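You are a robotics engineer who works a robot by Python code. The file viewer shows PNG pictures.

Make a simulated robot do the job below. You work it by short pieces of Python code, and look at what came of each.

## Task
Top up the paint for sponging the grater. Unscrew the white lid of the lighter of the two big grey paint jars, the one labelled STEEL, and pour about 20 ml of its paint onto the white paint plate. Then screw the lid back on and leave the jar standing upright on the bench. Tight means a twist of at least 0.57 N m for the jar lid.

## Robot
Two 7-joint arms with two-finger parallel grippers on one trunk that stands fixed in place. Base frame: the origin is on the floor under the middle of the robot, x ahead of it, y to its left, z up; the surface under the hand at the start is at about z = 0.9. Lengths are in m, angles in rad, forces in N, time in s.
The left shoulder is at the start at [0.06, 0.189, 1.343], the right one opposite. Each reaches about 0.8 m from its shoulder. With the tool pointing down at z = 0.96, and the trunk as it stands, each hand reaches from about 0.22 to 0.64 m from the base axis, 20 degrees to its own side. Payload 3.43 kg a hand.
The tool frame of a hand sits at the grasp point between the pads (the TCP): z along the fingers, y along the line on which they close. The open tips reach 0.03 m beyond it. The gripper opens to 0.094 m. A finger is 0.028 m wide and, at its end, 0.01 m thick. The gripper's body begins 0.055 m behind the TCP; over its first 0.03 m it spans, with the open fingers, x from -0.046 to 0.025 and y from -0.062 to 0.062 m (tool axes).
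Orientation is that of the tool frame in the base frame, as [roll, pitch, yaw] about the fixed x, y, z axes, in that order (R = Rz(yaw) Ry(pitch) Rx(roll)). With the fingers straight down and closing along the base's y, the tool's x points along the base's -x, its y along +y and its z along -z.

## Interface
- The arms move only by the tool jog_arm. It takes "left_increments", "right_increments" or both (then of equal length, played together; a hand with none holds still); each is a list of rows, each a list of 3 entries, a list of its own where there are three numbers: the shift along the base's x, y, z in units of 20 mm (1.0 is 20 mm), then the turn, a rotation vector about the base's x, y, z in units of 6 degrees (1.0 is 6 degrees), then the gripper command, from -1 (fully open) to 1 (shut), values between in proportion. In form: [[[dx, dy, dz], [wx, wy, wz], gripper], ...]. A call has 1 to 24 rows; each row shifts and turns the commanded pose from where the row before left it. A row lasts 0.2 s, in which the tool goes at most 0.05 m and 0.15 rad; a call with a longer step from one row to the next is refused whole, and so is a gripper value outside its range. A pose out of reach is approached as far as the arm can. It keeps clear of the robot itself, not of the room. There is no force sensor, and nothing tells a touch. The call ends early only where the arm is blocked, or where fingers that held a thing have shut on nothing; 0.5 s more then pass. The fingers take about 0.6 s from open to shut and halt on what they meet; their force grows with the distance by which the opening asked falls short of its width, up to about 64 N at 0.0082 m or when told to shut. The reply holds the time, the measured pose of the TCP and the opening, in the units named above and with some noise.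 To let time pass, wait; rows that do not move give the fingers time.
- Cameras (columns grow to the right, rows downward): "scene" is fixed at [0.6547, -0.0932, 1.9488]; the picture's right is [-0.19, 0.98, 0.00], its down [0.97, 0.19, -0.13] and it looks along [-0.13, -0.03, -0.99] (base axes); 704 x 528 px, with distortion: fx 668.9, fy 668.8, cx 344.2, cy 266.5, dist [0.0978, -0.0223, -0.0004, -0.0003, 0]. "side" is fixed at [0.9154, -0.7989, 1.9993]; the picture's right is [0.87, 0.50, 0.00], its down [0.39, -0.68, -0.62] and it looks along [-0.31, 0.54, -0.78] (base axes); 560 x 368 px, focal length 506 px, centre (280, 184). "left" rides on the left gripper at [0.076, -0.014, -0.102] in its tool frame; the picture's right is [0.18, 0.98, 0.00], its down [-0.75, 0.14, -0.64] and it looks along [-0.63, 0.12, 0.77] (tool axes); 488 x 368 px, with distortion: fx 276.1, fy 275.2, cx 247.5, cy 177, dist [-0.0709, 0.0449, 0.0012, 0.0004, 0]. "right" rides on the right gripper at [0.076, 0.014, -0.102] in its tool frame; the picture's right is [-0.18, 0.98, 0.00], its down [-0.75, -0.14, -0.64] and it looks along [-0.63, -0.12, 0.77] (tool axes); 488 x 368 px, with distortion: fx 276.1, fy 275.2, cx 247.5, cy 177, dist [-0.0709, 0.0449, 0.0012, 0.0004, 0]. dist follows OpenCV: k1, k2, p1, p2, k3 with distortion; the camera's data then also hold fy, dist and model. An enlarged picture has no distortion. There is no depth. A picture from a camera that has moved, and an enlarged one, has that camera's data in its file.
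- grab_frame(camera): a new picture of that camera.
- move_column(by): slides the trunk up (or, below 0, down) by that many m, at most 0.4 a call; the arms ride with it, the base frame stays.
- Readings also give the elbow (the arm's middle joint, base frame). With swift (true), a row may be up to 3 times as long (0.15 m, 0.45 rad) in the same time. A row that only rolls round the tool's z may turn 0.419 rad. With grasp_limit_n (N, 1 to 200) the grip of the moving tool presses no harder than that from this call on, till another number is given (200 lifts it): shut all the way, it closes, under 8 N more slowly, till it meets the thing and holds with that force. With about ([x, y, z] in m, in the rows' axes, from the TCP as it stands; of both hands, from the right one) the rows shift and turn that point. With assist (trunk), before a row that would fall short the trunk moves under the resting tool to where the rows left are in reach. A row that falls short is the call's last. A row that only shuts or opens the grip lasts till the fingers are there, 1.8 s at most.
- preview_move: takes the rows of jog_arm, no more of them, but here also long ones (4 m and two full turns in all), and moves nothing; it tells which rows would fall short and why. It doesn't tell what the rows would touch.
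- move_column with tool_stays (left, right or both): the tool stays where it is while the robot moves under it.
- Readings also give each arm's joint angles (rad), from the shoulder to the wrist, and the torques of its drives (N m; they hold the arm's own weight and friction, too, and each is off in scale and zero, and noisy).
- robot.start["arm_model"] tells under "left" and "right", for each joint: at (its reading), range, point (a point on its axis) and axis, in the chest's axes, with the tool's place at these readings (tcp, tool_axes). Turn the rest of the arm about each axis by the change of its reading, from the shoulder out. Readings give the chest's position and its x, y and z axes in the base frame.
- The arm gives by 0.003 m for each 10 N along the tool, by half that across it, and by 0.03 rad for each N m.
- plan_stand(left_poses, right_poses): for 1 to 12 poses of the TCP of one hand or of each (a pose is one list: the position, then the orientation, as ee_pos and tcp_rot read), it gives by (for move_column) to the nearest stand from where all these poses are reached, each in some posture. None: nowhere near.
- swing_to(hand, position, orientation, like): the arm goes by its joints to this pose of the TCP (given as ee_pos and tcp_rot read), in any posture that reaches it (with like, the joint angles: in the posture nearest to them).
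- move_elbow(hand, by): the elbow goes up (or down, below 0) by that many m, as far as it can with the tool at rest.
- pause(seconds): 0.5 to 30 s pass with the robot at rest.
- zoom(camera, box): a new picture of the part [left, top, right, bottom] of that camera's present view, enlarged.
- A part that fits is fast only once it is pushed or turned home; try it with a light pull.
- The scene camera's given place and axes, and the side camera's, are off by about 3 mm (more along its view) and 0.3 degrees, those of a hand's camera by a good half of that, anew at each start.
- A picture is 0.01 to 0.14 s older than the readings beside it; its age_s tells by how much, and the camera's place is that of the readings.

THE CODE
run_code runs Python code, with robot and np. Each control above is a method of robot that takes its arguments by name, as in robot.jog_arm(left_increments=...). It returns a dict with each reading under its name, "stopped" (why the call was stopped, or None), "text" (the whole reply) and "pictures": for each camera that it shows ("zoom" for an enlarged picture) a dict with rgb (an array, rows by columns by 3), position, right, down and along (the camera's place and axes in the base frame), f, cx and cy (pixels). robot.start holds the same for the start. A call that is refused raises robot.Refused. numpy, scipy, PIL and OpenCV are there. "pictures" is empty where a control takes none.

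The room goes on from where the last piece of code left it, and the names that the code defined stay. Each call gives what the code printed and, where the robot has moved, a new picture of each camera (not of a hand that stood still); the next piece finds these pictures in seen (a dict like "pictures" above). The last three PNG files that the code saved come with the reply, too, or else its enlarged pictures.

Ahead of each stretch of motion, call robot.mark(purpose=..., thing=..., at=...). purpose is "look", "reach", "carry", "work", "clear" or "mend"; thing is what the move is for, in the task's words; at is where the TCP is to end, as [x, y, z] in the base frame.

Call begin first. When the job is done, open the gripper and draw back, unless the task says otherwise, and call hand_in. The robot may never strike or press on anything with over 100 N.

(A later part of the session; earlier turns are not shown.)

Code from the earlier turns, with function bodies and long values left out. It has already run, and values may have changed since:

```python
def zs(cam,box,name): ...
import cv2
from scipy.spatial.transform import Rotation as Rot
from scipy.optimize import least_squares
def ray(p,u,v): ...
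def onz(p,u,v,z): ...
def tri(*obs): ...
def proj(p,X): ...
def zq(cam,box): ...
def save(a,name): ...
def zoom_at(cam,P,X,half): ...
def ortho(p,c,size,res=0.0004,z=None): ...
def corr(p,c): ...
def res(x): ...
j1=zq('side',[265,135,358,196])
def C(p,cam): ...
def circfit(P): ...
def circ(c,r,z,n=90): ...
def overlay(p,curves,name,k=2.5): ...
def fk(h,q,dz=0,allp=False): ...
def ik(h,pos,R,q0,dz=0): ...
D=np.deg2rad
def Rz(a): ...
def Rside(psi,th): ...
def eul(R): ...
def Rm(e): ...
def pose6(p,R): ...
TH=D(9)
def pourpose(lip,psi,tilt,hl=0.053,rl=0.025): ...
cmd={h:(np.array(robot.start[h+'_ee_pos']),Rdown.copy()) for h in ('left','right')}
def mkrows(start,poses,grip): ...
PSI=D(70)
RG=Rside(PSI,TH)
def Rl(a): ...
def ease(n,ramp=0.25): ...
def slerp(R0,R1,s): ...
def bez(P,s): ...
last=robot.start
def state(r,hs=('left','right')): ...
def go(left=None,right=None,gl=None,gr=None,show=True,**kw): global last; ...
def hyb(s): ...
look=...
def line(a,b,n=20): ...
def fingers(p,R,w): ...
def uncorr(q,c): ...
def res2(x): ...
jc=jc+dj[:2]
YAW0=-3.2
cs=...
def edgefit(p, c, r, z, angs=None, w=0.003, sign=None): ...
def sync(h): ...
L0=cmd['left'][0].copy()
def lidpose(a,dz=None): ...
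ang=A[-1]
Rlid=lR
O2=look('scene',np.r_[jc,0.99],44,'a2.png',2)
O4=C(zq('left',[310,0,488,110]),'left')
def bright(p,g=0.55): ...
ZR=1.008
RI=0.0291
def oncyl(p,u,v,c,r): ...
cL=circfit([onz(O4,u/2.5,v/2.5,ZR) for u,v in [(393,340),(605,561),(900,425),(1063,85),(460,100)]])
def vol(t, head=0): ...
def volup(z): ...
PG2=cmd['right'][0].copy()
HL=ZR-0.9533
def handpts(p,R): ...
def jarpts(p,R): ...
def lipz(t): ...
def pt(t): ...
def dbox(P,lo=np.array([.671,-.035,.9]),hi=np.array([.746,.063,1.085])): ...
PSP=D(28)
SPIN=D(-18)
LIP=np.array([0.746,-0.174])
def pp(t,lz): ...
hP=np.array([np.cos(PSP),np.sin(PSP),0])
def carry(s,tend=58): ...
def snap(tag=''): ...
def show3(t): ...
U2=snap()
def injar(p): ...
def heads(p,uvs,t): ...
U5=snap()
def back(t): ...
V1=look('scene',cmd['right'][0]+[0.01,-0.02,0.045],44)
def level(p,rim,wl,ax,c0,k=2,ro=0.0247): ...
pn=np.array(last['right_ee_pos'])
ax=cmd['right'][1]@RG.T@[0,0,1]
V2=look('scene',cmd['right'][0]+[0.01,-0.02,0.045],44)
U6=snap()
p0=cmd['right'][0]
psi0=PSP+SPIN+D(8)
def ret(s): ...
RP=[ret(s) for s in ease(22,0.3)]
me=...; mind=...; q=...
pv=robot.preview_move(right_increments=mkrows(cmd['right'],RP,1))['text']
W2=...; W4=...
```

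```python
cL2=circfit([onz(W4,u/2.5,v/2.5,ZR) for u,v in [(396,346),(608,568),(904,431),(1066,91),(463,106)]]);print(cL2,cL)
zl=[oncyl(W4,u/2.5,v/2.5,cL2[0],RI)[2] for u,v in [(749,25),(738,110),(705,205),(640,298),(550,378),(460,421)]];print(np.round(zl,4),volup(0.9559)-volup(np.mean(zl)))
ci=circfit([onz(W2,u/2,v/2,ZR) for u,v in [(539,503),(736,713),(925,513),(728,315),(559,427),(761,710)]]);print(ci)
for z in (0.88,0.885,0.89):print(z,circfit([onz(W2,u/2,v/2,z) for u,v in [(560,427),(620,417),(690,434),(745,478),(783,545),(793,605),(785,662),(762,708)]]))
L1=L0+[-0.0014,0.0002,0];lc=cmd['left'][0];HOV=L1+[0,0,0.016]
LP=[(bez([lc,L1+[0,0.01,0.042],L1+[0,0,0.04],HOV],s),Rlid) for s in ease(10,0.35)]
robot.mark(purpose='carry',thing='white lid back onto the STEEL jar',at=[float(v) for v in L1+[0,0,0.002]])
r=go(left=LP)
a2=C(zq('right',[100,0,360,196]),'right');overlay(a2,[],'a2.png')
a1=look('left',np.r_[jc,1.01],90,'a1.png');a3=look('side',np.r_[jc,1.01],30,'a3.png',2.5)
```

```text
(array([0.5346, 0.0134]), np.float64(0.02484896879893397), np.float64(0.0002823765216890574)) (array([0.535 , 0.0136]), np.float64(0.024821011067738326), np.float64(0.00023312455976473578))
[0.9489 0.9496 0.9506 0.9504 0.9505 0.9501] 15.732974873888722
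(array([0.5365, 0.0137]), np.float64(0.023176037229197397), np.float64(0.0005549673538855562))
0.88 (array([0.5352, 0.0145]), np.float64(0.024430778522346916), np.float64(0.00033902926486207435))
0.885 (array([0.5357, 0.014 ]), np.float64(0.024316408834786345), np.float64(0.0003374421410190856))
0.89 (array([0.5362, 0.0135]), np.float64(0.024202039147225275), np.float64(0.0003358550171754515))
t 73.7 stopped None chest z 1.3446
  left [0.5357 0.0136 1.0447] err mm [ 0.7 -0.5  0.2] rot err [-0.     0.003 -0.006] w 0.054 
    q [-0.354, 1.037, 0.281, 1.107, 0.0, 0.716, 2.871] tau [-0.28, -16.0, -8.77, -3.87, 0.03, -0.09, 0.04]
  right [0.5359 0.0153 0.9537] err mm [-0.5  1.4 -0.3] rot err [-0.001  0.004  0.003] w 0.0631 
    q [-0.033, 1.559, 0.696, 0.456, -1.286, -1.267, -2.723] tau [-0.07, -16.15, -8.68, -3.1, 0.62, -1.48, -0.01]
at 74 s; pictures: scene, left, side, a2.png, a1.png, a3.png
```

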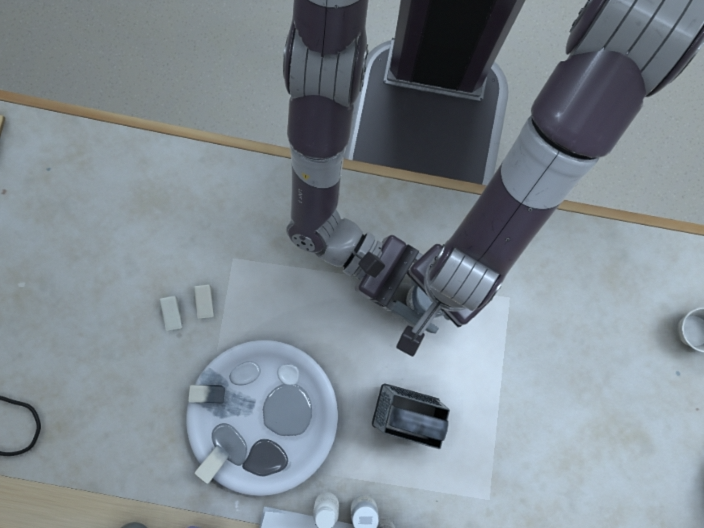

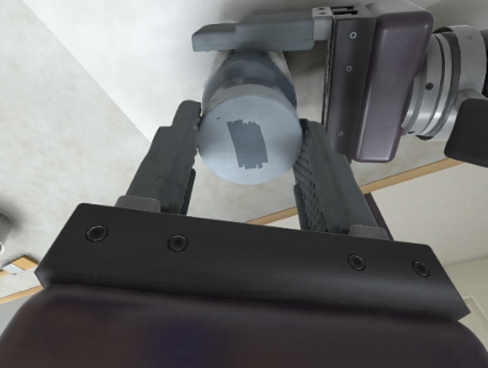

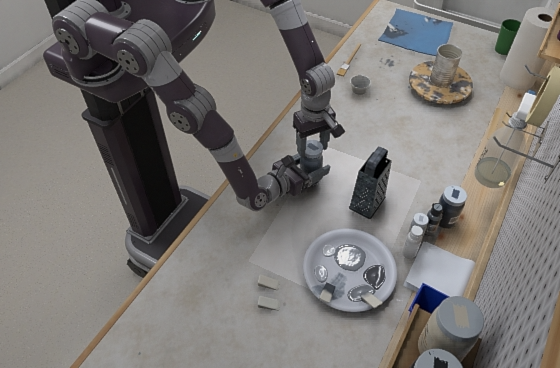

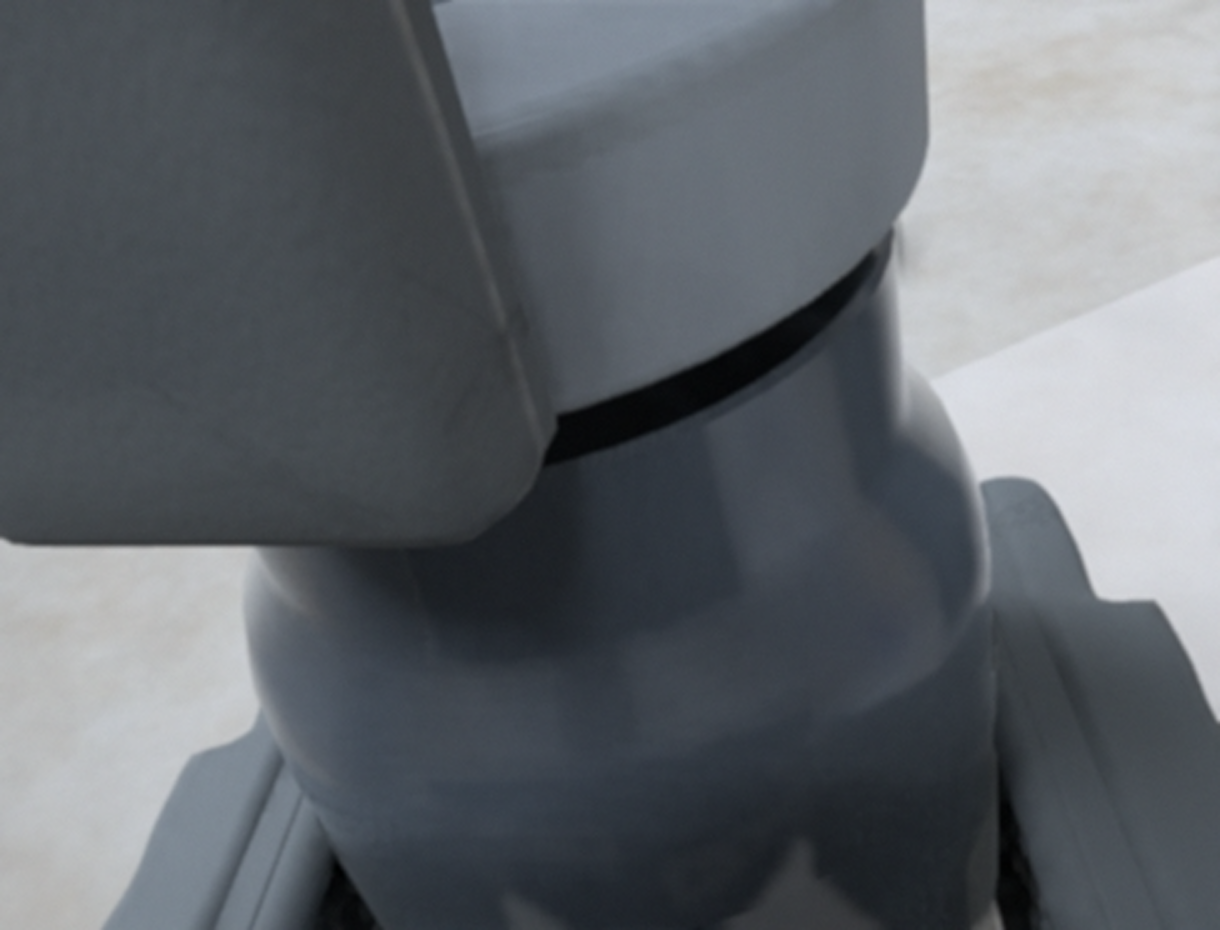

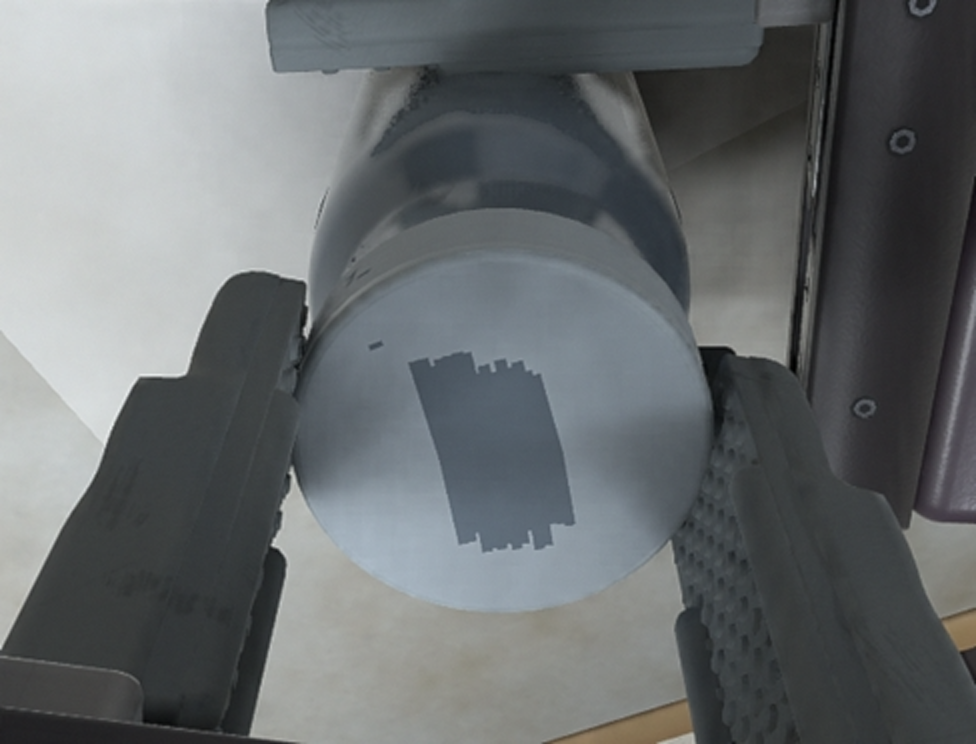

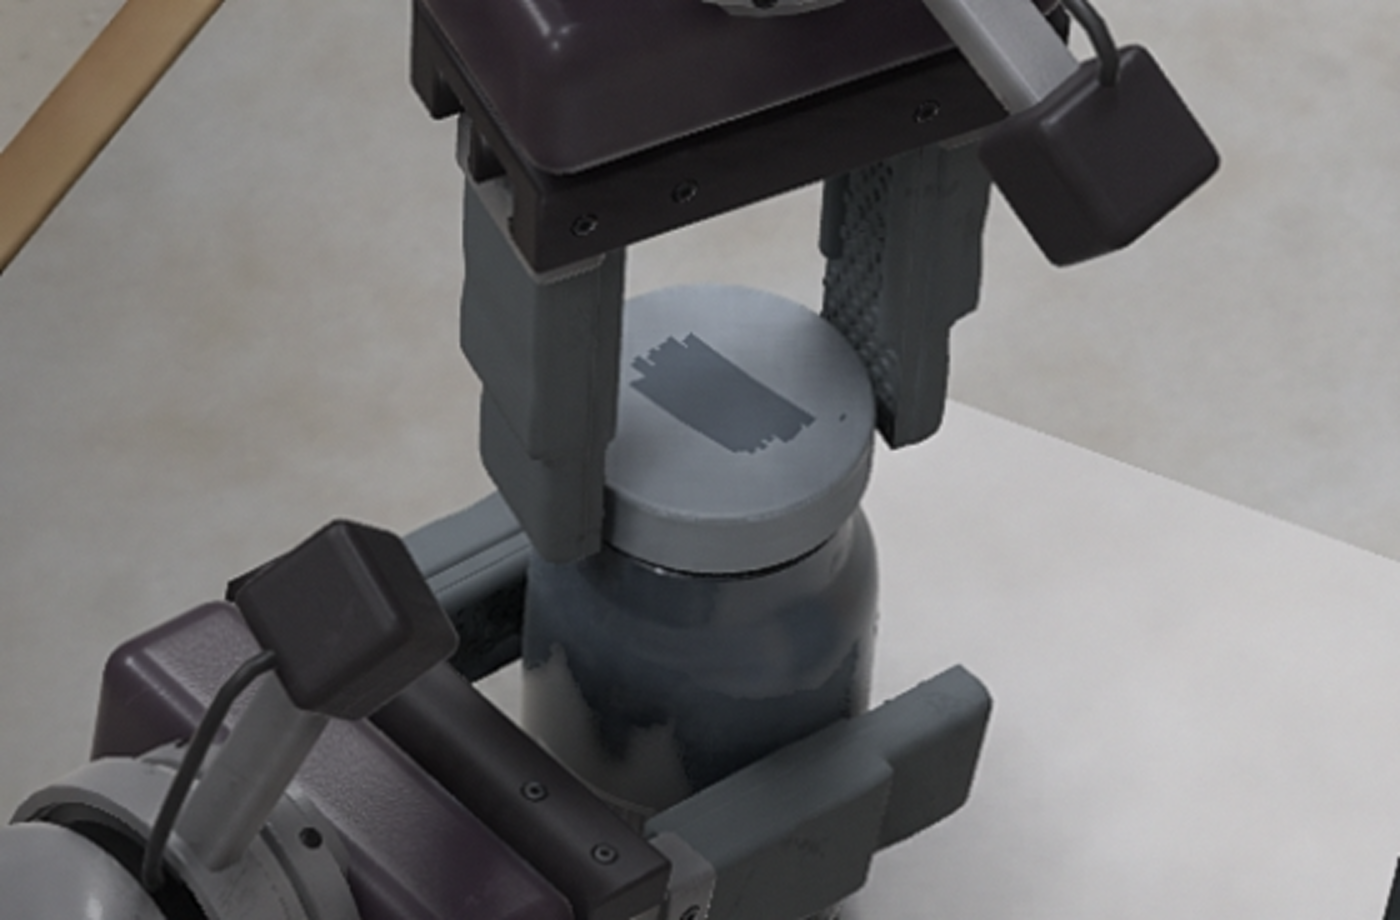

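```python
def samp(p,X):
    uv=proj(p,X.reshape(-1,3)).reshape(X.shape[:-1]+(2,)).astype('float32')
    return cv2.remap(np.asarray(p['rgb']).astype('float32'),uv[...,0],uv[...,1],cv2.INTER_CUBIC)
def efit(p,c,r,z,angs,w,sign,lin=False):
    rr_=np.linspace(r-w,r+w,201);X=np.stack([c[0]+np.outer(np.cos(angs),rr_),c[1]+np.outer(np.sin(angs),rr_),np.full((len(angs),201),z)],-1)
    v=samp(p,X).mean(2);ok=v.min(1)>1;v=cv2.GaussianBlur(v,(0,0),sigmaX=8,sigmaY=0.01);d=np.gradient(v,axis=1)*sign;P=X[np.arange(len(angs)),d.argmax(1)][ok]
    s=least_squares(lambda y:np.linalg.norm(P[:,:2]-y[:2],axis=1)-y[2],[c[0],c[1],r],loss='cauchy',f_scale=0.0001,x_scale=.001);return s.x*1000,np.median(np.abs(s.fun))*1000,P
al=np.linspace(0,2*np.pi,180,endpoint=False)
cen={}
for n,p,c in (('O4',O4,cL[0]),('W4',W4,cL2[0]),('O2',O2,[.5374,.0141]),('W2',W2,[.5365,.0137])):
    e=efit(p,c,.0235,ZR,al if n[1]=='4' else D(np.linspace(30,230,100)),.0012,1);cen[n]=e[0][:2]/1000;print(n,e[:2])
    if n[1]=='2':
        e2=efit(p,c,.0232,ZR,D(np.linspace(-95,5,60)),.0012,-1);print('   bright side',e2[:2])
for n,p,z in (('O2',O2,.903),('W2',W2,.890)):
    e=efit(p,cen[n],.0244,z,D(np.linspace(70,200,100)),.002,-1);print('mirror',n,z,e[:2],'mean r about axis',np.linalg.norm(e[2][:,:2]-cen[n],axis=1).reshape(5,-1).mean(1)*1000)
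outs=[]
for n,p in (('O4',O4),('W4',W4)):
    an=D(np.linspace(140,270,600));zs_=np.linspace(0.968,0.938,300);c=cen[n]
    X=np.stack([np.tile(c[0]+RI*np.cos(an),(300,1)),np.tile(c[1]+RI*np.sin(an),(300,1)),np.tile(zs_[:,None],(1,600))],-1)
    o=255*np.clip(samp(p,X)/130,0,1)**0.7
    for zt in np.arange(0.94,0.968,0.005):o[int((0.968-zt)/0.03*299),::10]=[255,0,0]
    outs.append(o)
save(cv2.resize(np.vstack(outs),None,fx=2,fy=1.5),'a1.png')
pz=look('scene',np.r_[LIP,0.905],44,'a2.png',1.5);pz2=look('side',np.r_[LIP,0.905],30,'a3.png',2.5)
```

```text
O4 (array([534.7857,  13.6489,  23.4216]), np.float64(0.019403219982542033))
W4 (array([534.3566,  13.5129,  23.4383]), np.float64(0.017150452183518558))
O2 (array([536.8181,  14.5531,  23.3783]), np.float64(0.023107572068626486))
   bright side (array([536.8945,  14.4901,  23.4678]), np.float64(0.021716776701570864))
W2 (array([536.0859,  14.2486,  23.4073]), np.float64(0.02700311777211091))
   bright side (array([536.0571,  14.282 ,  23.5467]), np.float64(0.01311006013704312))
mirror O2 0.903 (array([536.7166,  13.664 ,  24.4392]), np.float64(0.05554985817663588)) mean r about axis [23.561 23.606 23.884 24.361 24.489]
mirror W2 0.89 (array([536.3237,  12.4191,  24.9213]), np.float64(0.06282327593690011)) mean r about axis [23.161 23.09  23.466 24.199 24.464]
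at 74 s; pictures: a1.png, a2.png, a3.png
```

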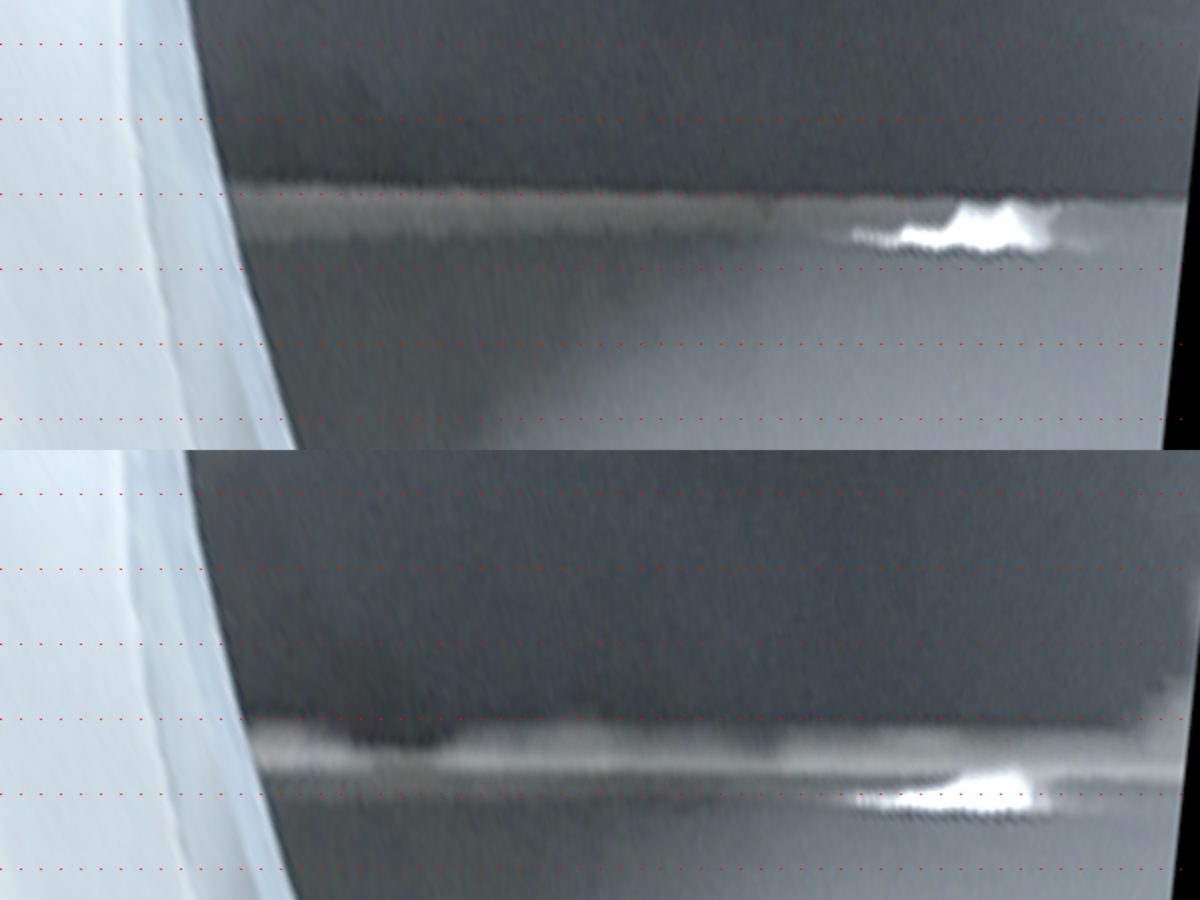

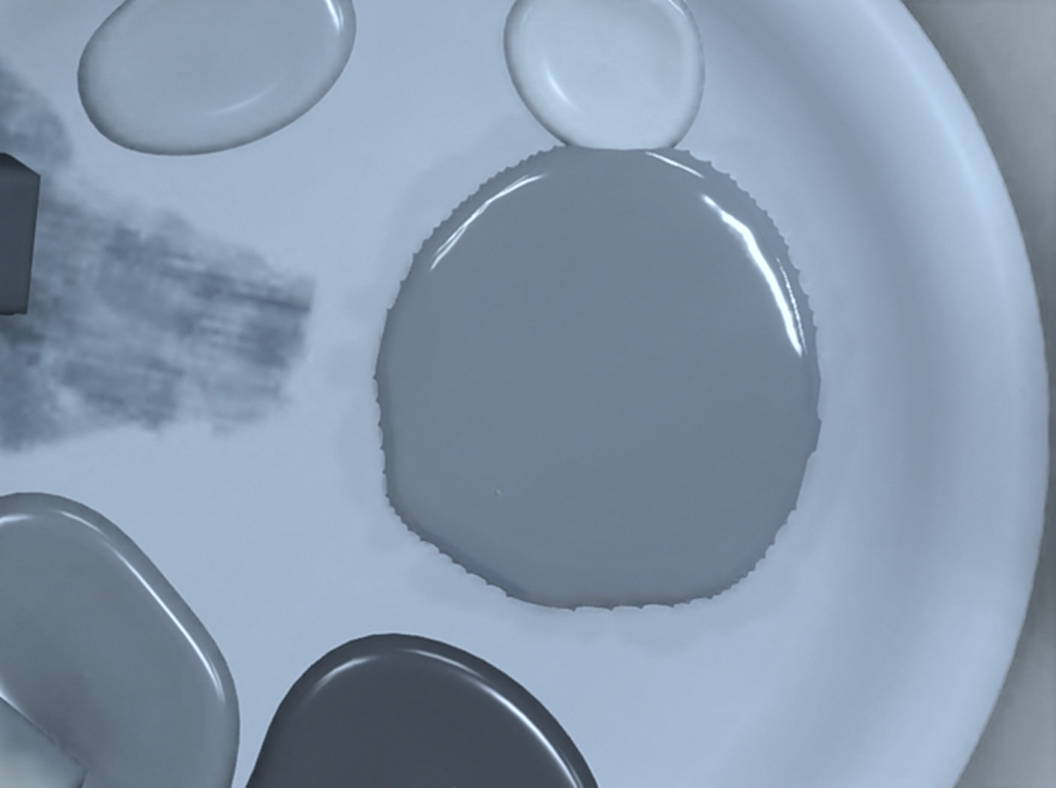

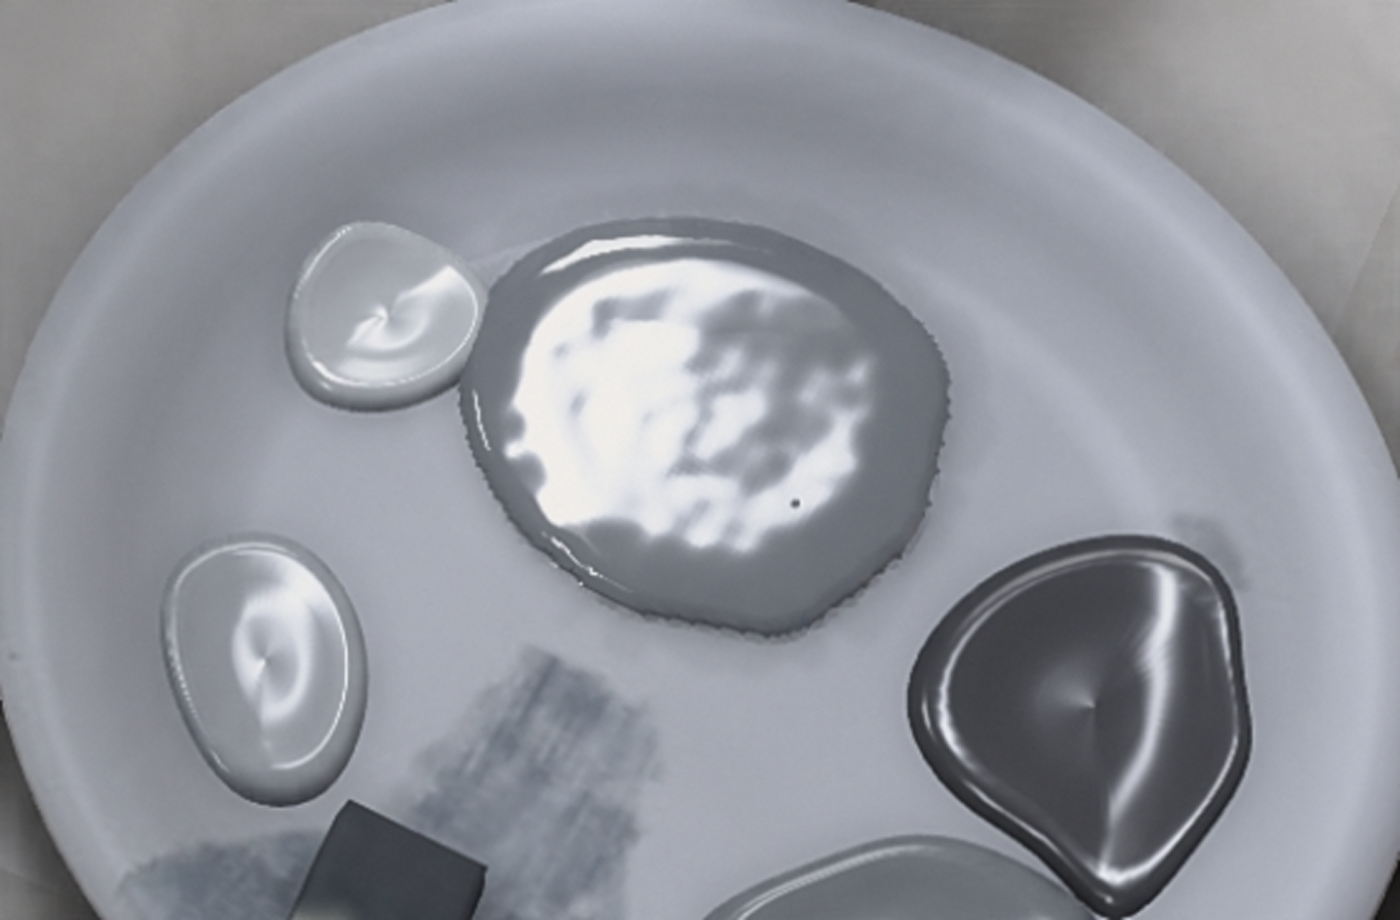

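```python
def lp2(a,dz):return (L1+[0,0,dz],Rl(YAW0+a))
robot.mark(purpose='work',thing='screw the white lid back on the STEEL jar',at=[float(v) for v in L1])
LP=[lp2(ang,d) for d in (0.0145,0.0115,0.0085,0.0055,0.003,0.0015,0.0008)]
A=ang-np.cumsum([.04,.08,.12]+[.147]*13+[.1])
LP+=[lp2(a,min(0.0008,0.003*a/2/np.pi-0.0012)) for a in A]
r=go(left=LP);ang=A[-1];print(ang)
a1=look('left',np.r_[jc,1.01],90);overlay(a1,cs,'a1.png',2)
a2=C(zq('right',[110,10,340,183]),'right');overlay(a2,[],'a2.png');a3=look('side',np.r_[jc,1.01],30,'a3.png',2.5)
```

```text
t 78.9 stopped None chest z 1.3446
  left [0.5353 0.0141 1.0289] err mm [ 0.3  0.  -0.1] rot err [-0.     0.002 -0.003] w 0.054 
    q [-0.353, 1.068, 0.297, 1.072, 0.002, 0.702, 0.621] tau [-1.2, -13.34, -7.28, -2.4, 0.01, 0.77, 0.0]
  right [0.5353 0.0154 0.9533] err mm [-1.1  1.5 -0.7] rot err [-0.    -0.002 -0.   ] w 0.0631 
    q [-0.035, 1.56, 0.698, 0.454, -1.281, -1.271, -2.73] tau [0.87, -18.06, -10.74, -4.35, 1.29, -1.66, 0.19]
3.4729999999999985
at 79 s; pictures: scene, left, side, a1.png, a2.png, a3.png
```

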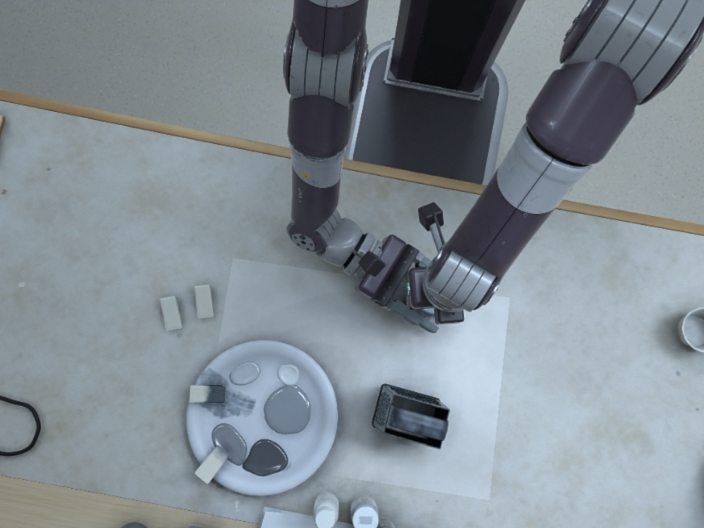

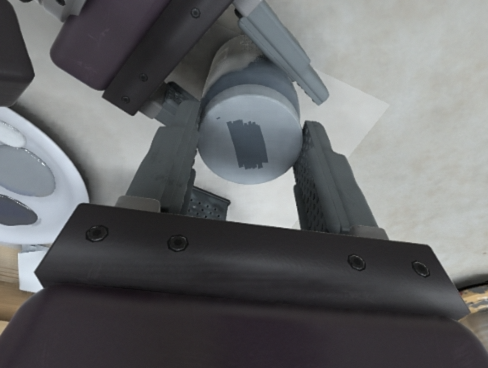

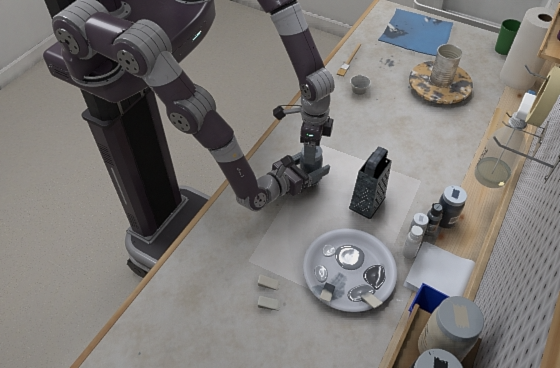

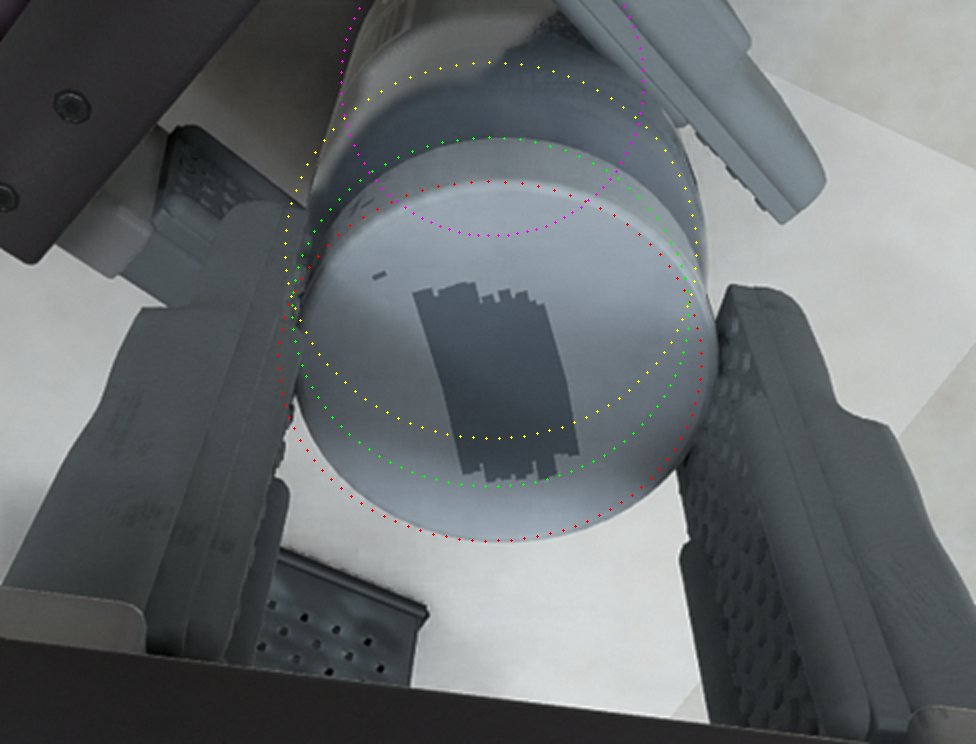

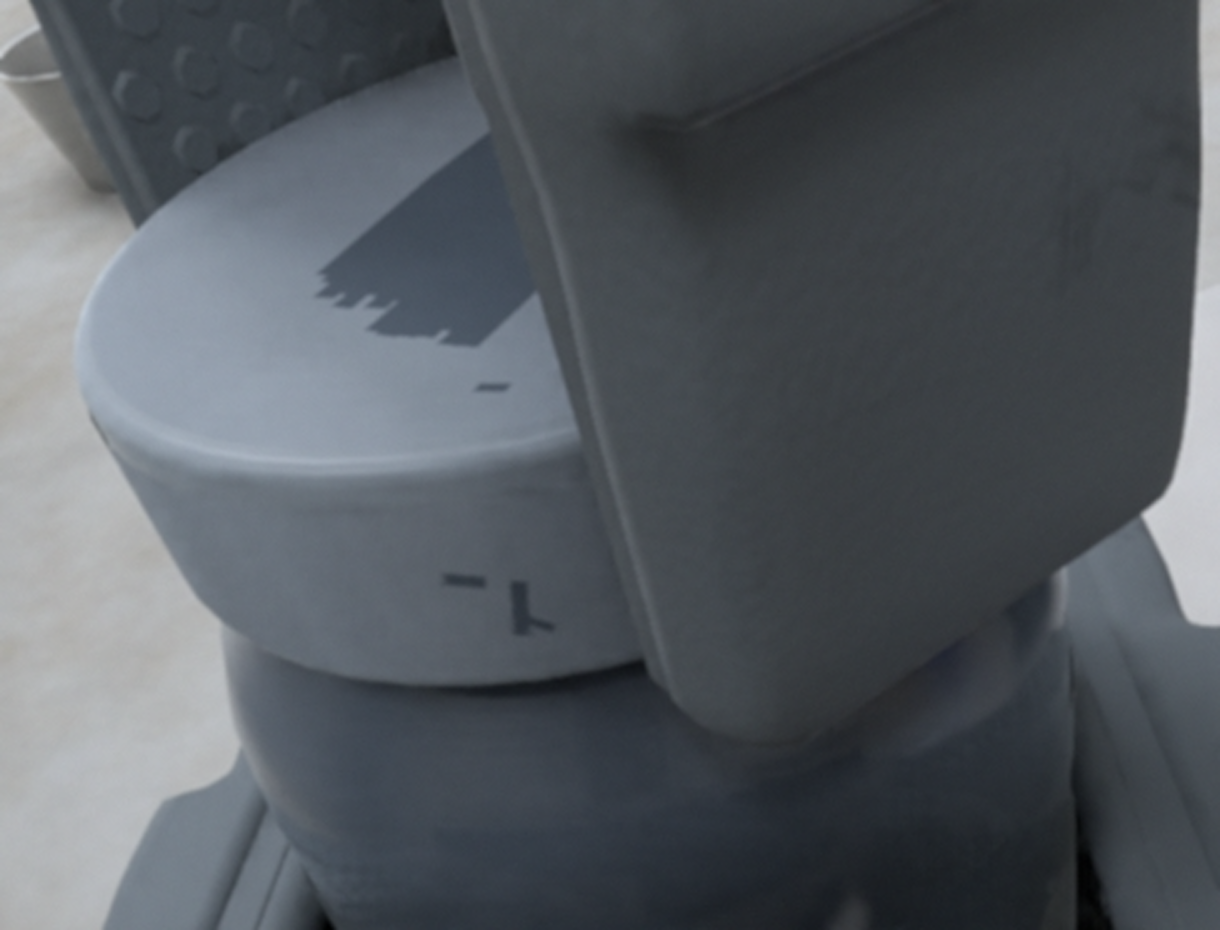

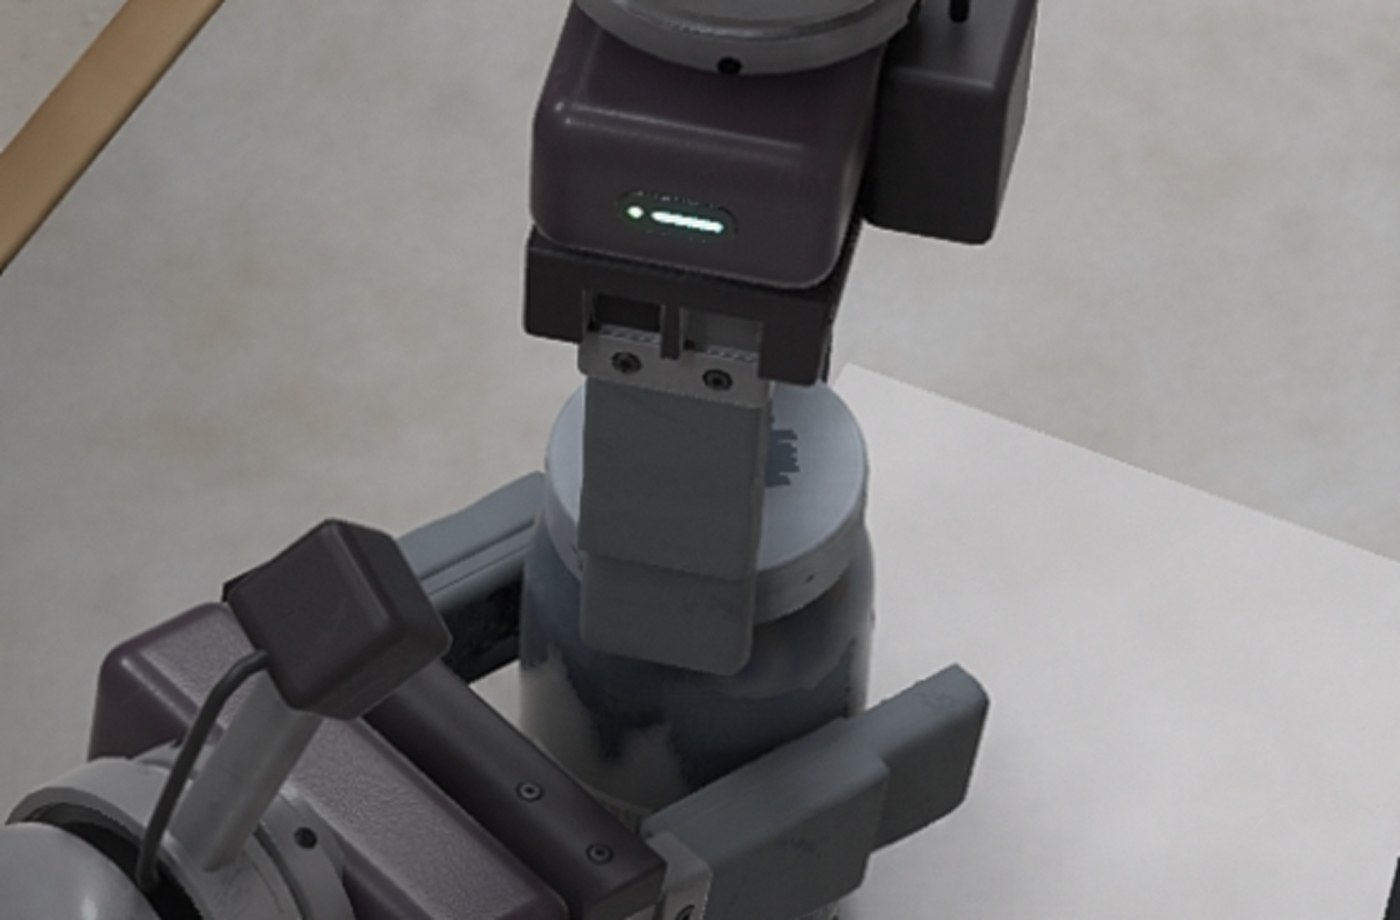

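```python
L1=L1+[0.0007,0.0003,0]
def dzf(a):return 0.003*(a-1.0)/2/np.pi-0.0004
A=ang-np.cumsum([.08]+[.147]*12+[.12,.09,.06])
r=go(left=[lp2(a,dzf(a)) for a in A],grasp_limit_n=32);ang=A[-1];print(ang)
for i in range(5):
    tq=-(last['left_joint torques'][6]-0.035)
    if tq>0.75 or last['stopped']:break
    step=0.14 if tq<0.2 else (0.08 if tq<0.5 else 0.05)
    A=ang-step*np.array([0.5,1]);r=go(left=[lp2(a,dzf(a)) for a in A]);ang=A[-1];print('ang',ang)
a1=look('left',np.r_[jc,1.01],90);overlay(a1,cs,'a1.png',2)
a2=C(zq('right',[110,10,340,183]),'right');overlay(a2,[],'a2.png')
```

```text
t 82.4 stopped None chest z 1.3446
  left [0.5362 0.0133 1.0294] err mm [ 0.5 -1.1  1.1] rot err [0.004 0.    0.006] w 0.054 
    q [-0.356, 1.072, 0.304, 1.056, -0.009, 0.71, -1.471] tau [-0.27, -14.94, -7.84, -2.91, -0.54, 0.41, -0.32]
  right [0.5362 0.0157 0.9534] err mm [-0.2  1.8 -0.6] rot err [-0.001  0.002 -0.009] w 0.0631 
    q [-0.037, 1.555, 0.703, 0.457, -1.271, -1.265, -2.731] tau [0.83, -17.57, -9.17, -3.51, 0.72, -1.62, -0.01]
1.3589999999999987
t 83.6 stopped None chest z 1.3447
  left [0.5361 0.0142 1.0289] err mm [ 0.4 -0.2  0.7] rot err [0.001 0.005 0.013] w 0.054 
    q [-0.353, 1.096, 0.246, 1.098, -0.002, 0.7, -1.553] tau [0.44, -14.38, -7.83, -2.72, -0.56, 0.14, -0.5]
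  right [0.5363 0.0159 0.9533] err mm [-0.1  2.  -0.7] rot err [-0.005  0.004 -0.012] w 0.0631 
    q [-0.038, 1.55, 0.709, 0.459, -1.265, -1.26, -2.733] tau [0.86, -16.24, -9.23, -3.5, 0.44, -1.91, -0.03]
ang 1.2789999999999986
t 84.3 stopped None chest z 1.3449
  left [0.5358 0.0138 1.0288] err mm [ 0.1 -0.6  0.6] rot err [0.004 0.001 0.02 ] w 0.054 
    q [-0.354, 1.094, 0.25, 1.101, -0.007, 0.696, -1.592] tau [0.7, -14.47, -7.09, -2.39, -0.81, 0.38, -0.58]
  right [0.5361 0.0158 0.9532] err mm [-0.3  1.9 -0.8] rot err [-0.003  0.002 -0.018] w 0.0631 
    q [-0.038, 1.55, 0.712, 0.459, -1.26, -1.262, -2.738] tau [0.71, -16.95, -8.72, -3.09, 0.49, -1.49, -0.05]
ang 1.2289999999999985
t 85.1 stopped None chest z 1.3448
  left [0.5359 0.0142 1.0287] err mm [ 0.2 -0.2  0.5] rot err [ 0.002 -0.     0.023] w 0.054 
    q [-0.353, 1.096, 0.248, 1.098, -0.003, 0.7, -1.642] tau [0.73, -13.67, -7.52, -2.76, -1.11, 0.5, -0.67]
  right [0.5361 0.016  0.9531] err mm [-0.3  2.1 -0.9] rot err [-0.004  0.004 -0.023] w 0.0631 
    q [-0.04, 1.546, 0.714, 0.463, -1.257, -1.258, -2.738] tau [1.16, -16.18, -9.03, -3.47, 0.29, -1.72, -0.04]
ang 1.1789999999999985
t 85.7 stopped None chest z 1.3448
  left [0.536  0.014  1.0289] err mm [ 0.3 -0.4  0.7] rot err [ 0.    -0.002  0.03 ] w 0.054 
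    q [-0.353, 1.093, 0.251, 1.101, -0.002, 0.693, -1.686] tau [-0.21, -15.58, -8.15, -3.13, -0.94, 0.29, -0.79]
  right [0.5371 0.0152 0.9536] err mm [ 0.7  1.3 -0.4] rot err [-0.006  0.001 -0.027] w 0.0631 
    q [-0.04, 1.541, 0.719, 0.463, -1.253, -1.257, -2.744] tau [0.6, -16.33, -8.29, -2.83, 0.13, -1.46, -0.06]
ang 1.1289999999999984
at 86 s; pictures: scene, left, side, a1.png, a2.png
```

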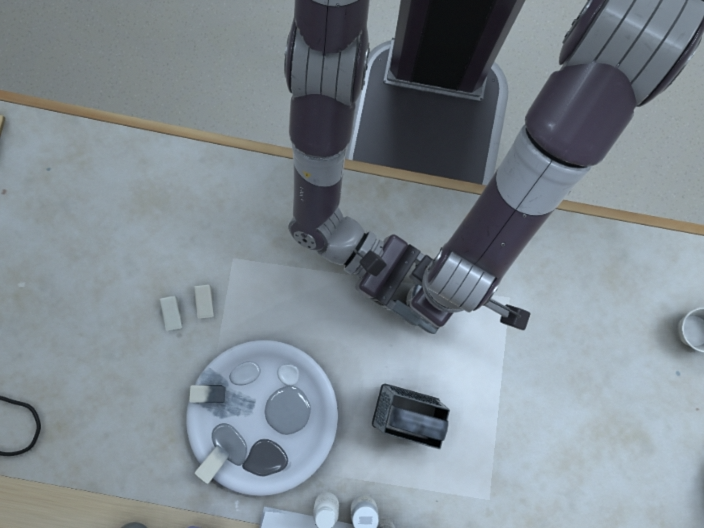

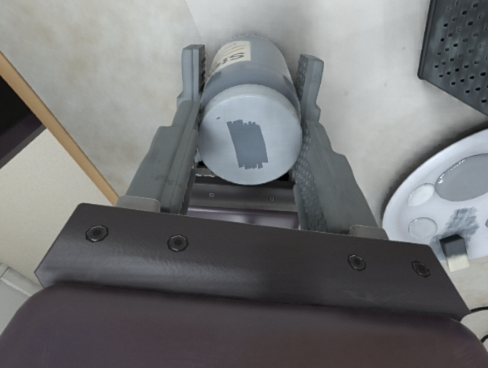

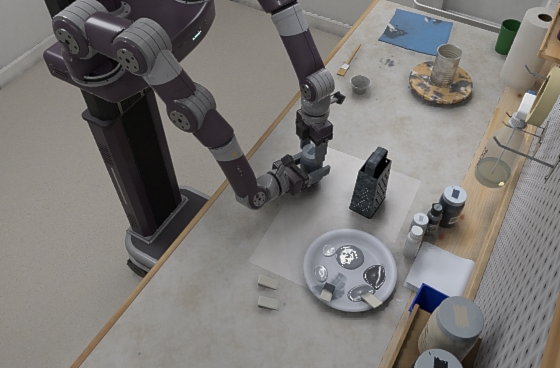

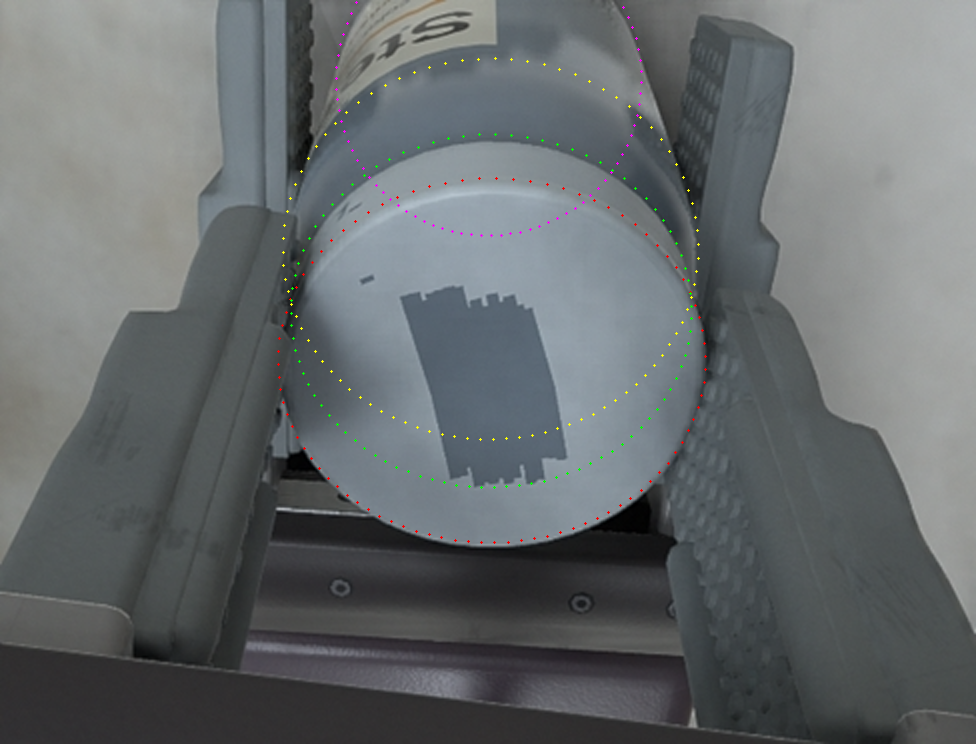

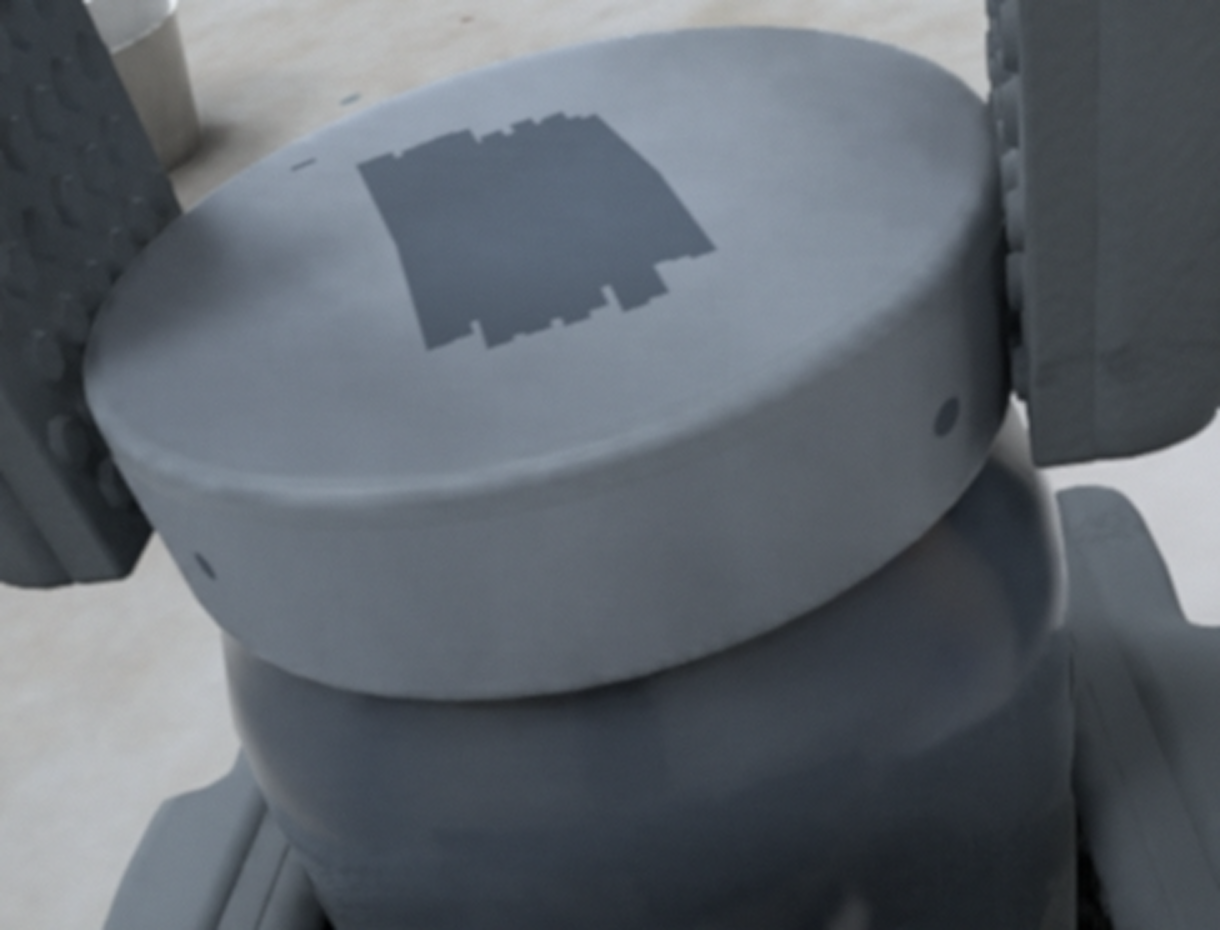

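```python
lc,lR=cmd['left'];LE=np.array([0.48,0.13,1.13])
robot.mark(purpose='clear',thing='white lid of the STEEL jar',at=[float(v) for v in LE])
LP=[(lc,lR)]*2+[(bez([lc,lc+[0,0,0.06],lc+[0,0.01,0.08],LE],s),lR) for s in ease(9,0.3)]
r=go(left=LP,gl=-1)
a2=C(zq('right',[110,10,340,183]),'right');overlay(a2,[],'a2.png')
```

```text
t 88.5 stopped None chest z 1.3446
  left [0.48   0.1314 1.1312] err mm [0.  1.4 1.2] rot err [ 0.006  0.001 -0.005] w 0.094 
    q [-0.141, 0.585, 0.375, 1.573, -0.012, 0.607, -1.925] tau [-0.74, -12.34, -8.49, -3.8, -0.04, 0.06, 0.06]
  right [0.5366 0.0153 0.954 ] err mm [0.2 1.4 0. ] rot err [-0.002  0.004  0.002] w 0.0631 
    q [-0.033, 1.56, 0.695, 0.454, -1.286, -1.267, -2.721] tau [-0.09, -16.88, -8.5, -3.08, 0.66, -1.5, -0.02]
at 89 s; pictures: scene, left, side, a2.png
```

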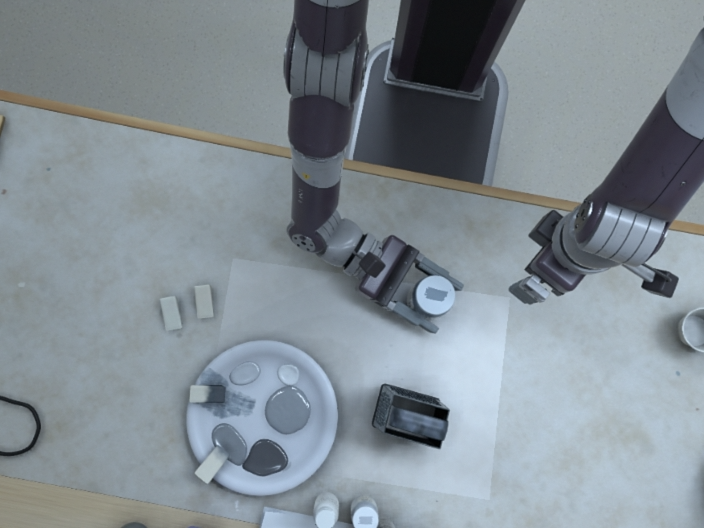

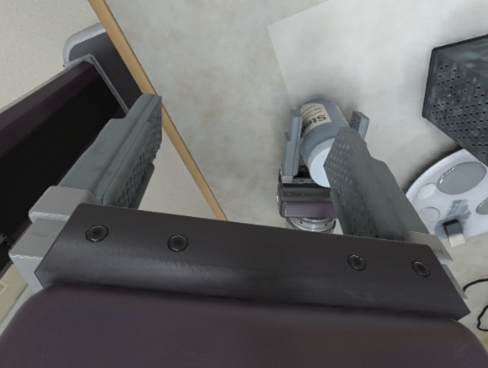

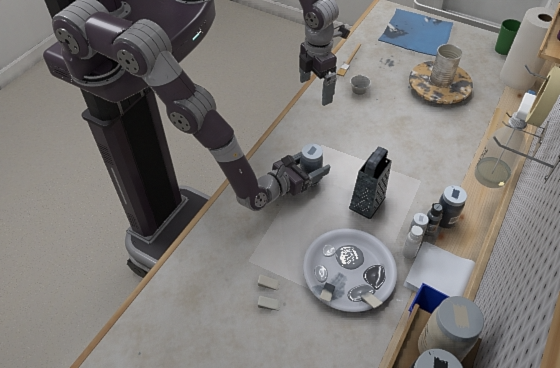

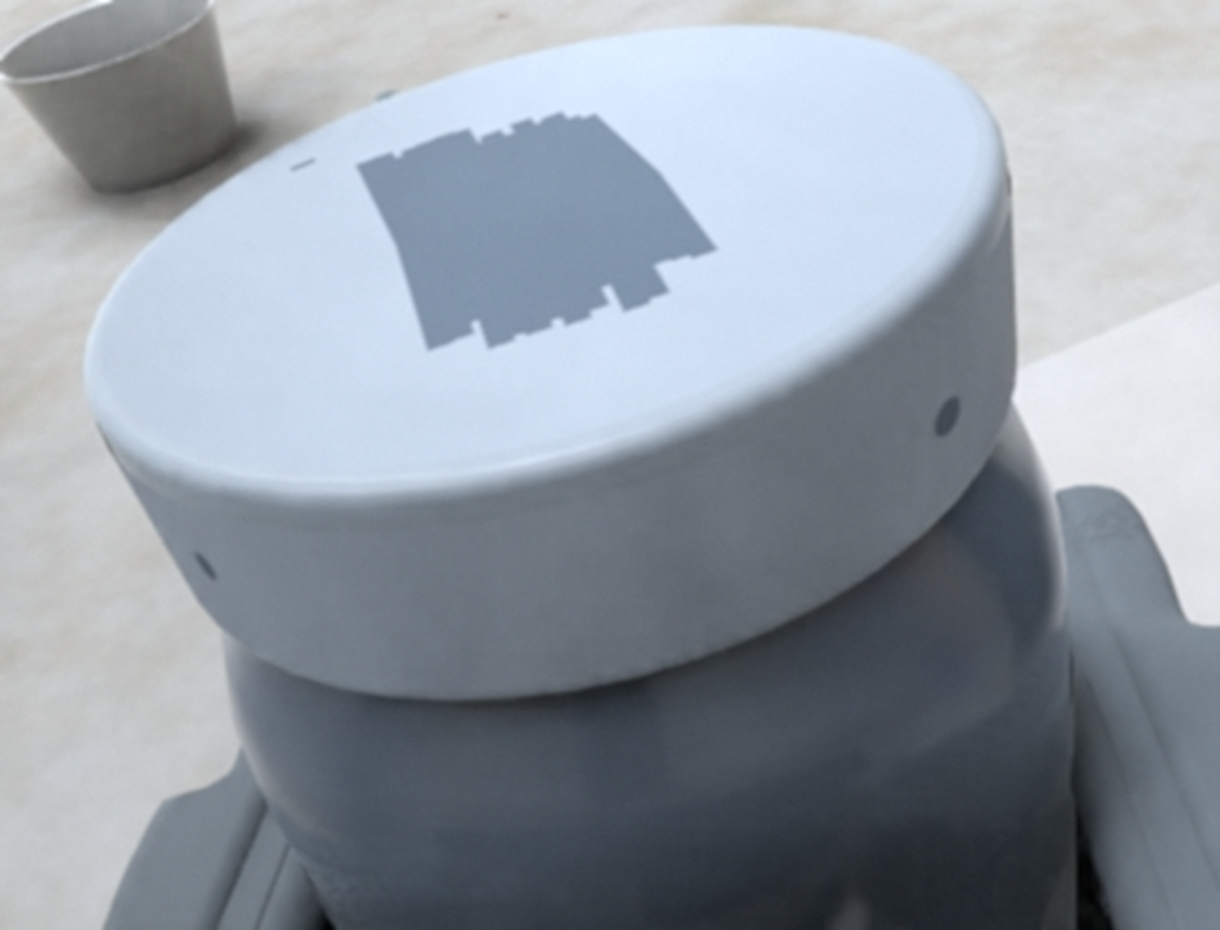

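```python
rc=cmd['right'][0]-[0,0,0.0007];zt=RG[:,2];RE=rc-0.125*zt+[0,0,0.06]
RP=[(rc,RG)]*4+[(bez([rc,rc-0.08*zt,rc-0.11*zt+[0,0,0.01],RE],s),RG) for s in ease(9,0.3)]
gr=[1]+[-1]*12
pv=robot.preview_move(right_increments=mkrows(cmd['right'],RP,gr))['text'];print(pv)
if pv.startswith('every'):
    robot.mark(purpose='clear',thing='STEEL paint jar',at=[float(v) for v in RE])
    r=go(right=RP,gr=gr)
    f1=zq('side',[265,135,358,196]);save(np.hstack([j1['rgb'],f1['rgb']]),'a1.png')
    f2=zq('scene',[170,250,520,515]);overlay(f2,[],'a2.png',2)
    f3=zq('side',[240,120,480,330]);overlay(f3,[],'a3.png',2)
```

```text
every row is in reach
t 91.8 stopped None chest z 1.3441
  left [0.4796 0.1307 1.1314] err mm [-0.4  0.7  1.4] rot err [ 0.008  0.001 -0.007] w 0.094 
    q [-0.143, 0.588, 0.374, 1.569, -0.016, 0.611, -1.92] tau [-0.24, -13.01, -8.09, -3.33, 0.02, -0.03, 0.05]
  right [ 0.4944 -0.1001  1.0345] err mm [0.2 2.  1.6] rot err [-0.002  0.005  0.002] w 0.0937 
    q [0.274, 1.063, 1.011, 0.759, -1.55, -1.395, -2.826] tau [-0.16, -13.78, -8.2, -2.14, 0.29, -1.28, 0.03]
at 92 s; pictures: scene, right, side, a1.png, a2.png, a3.png
```

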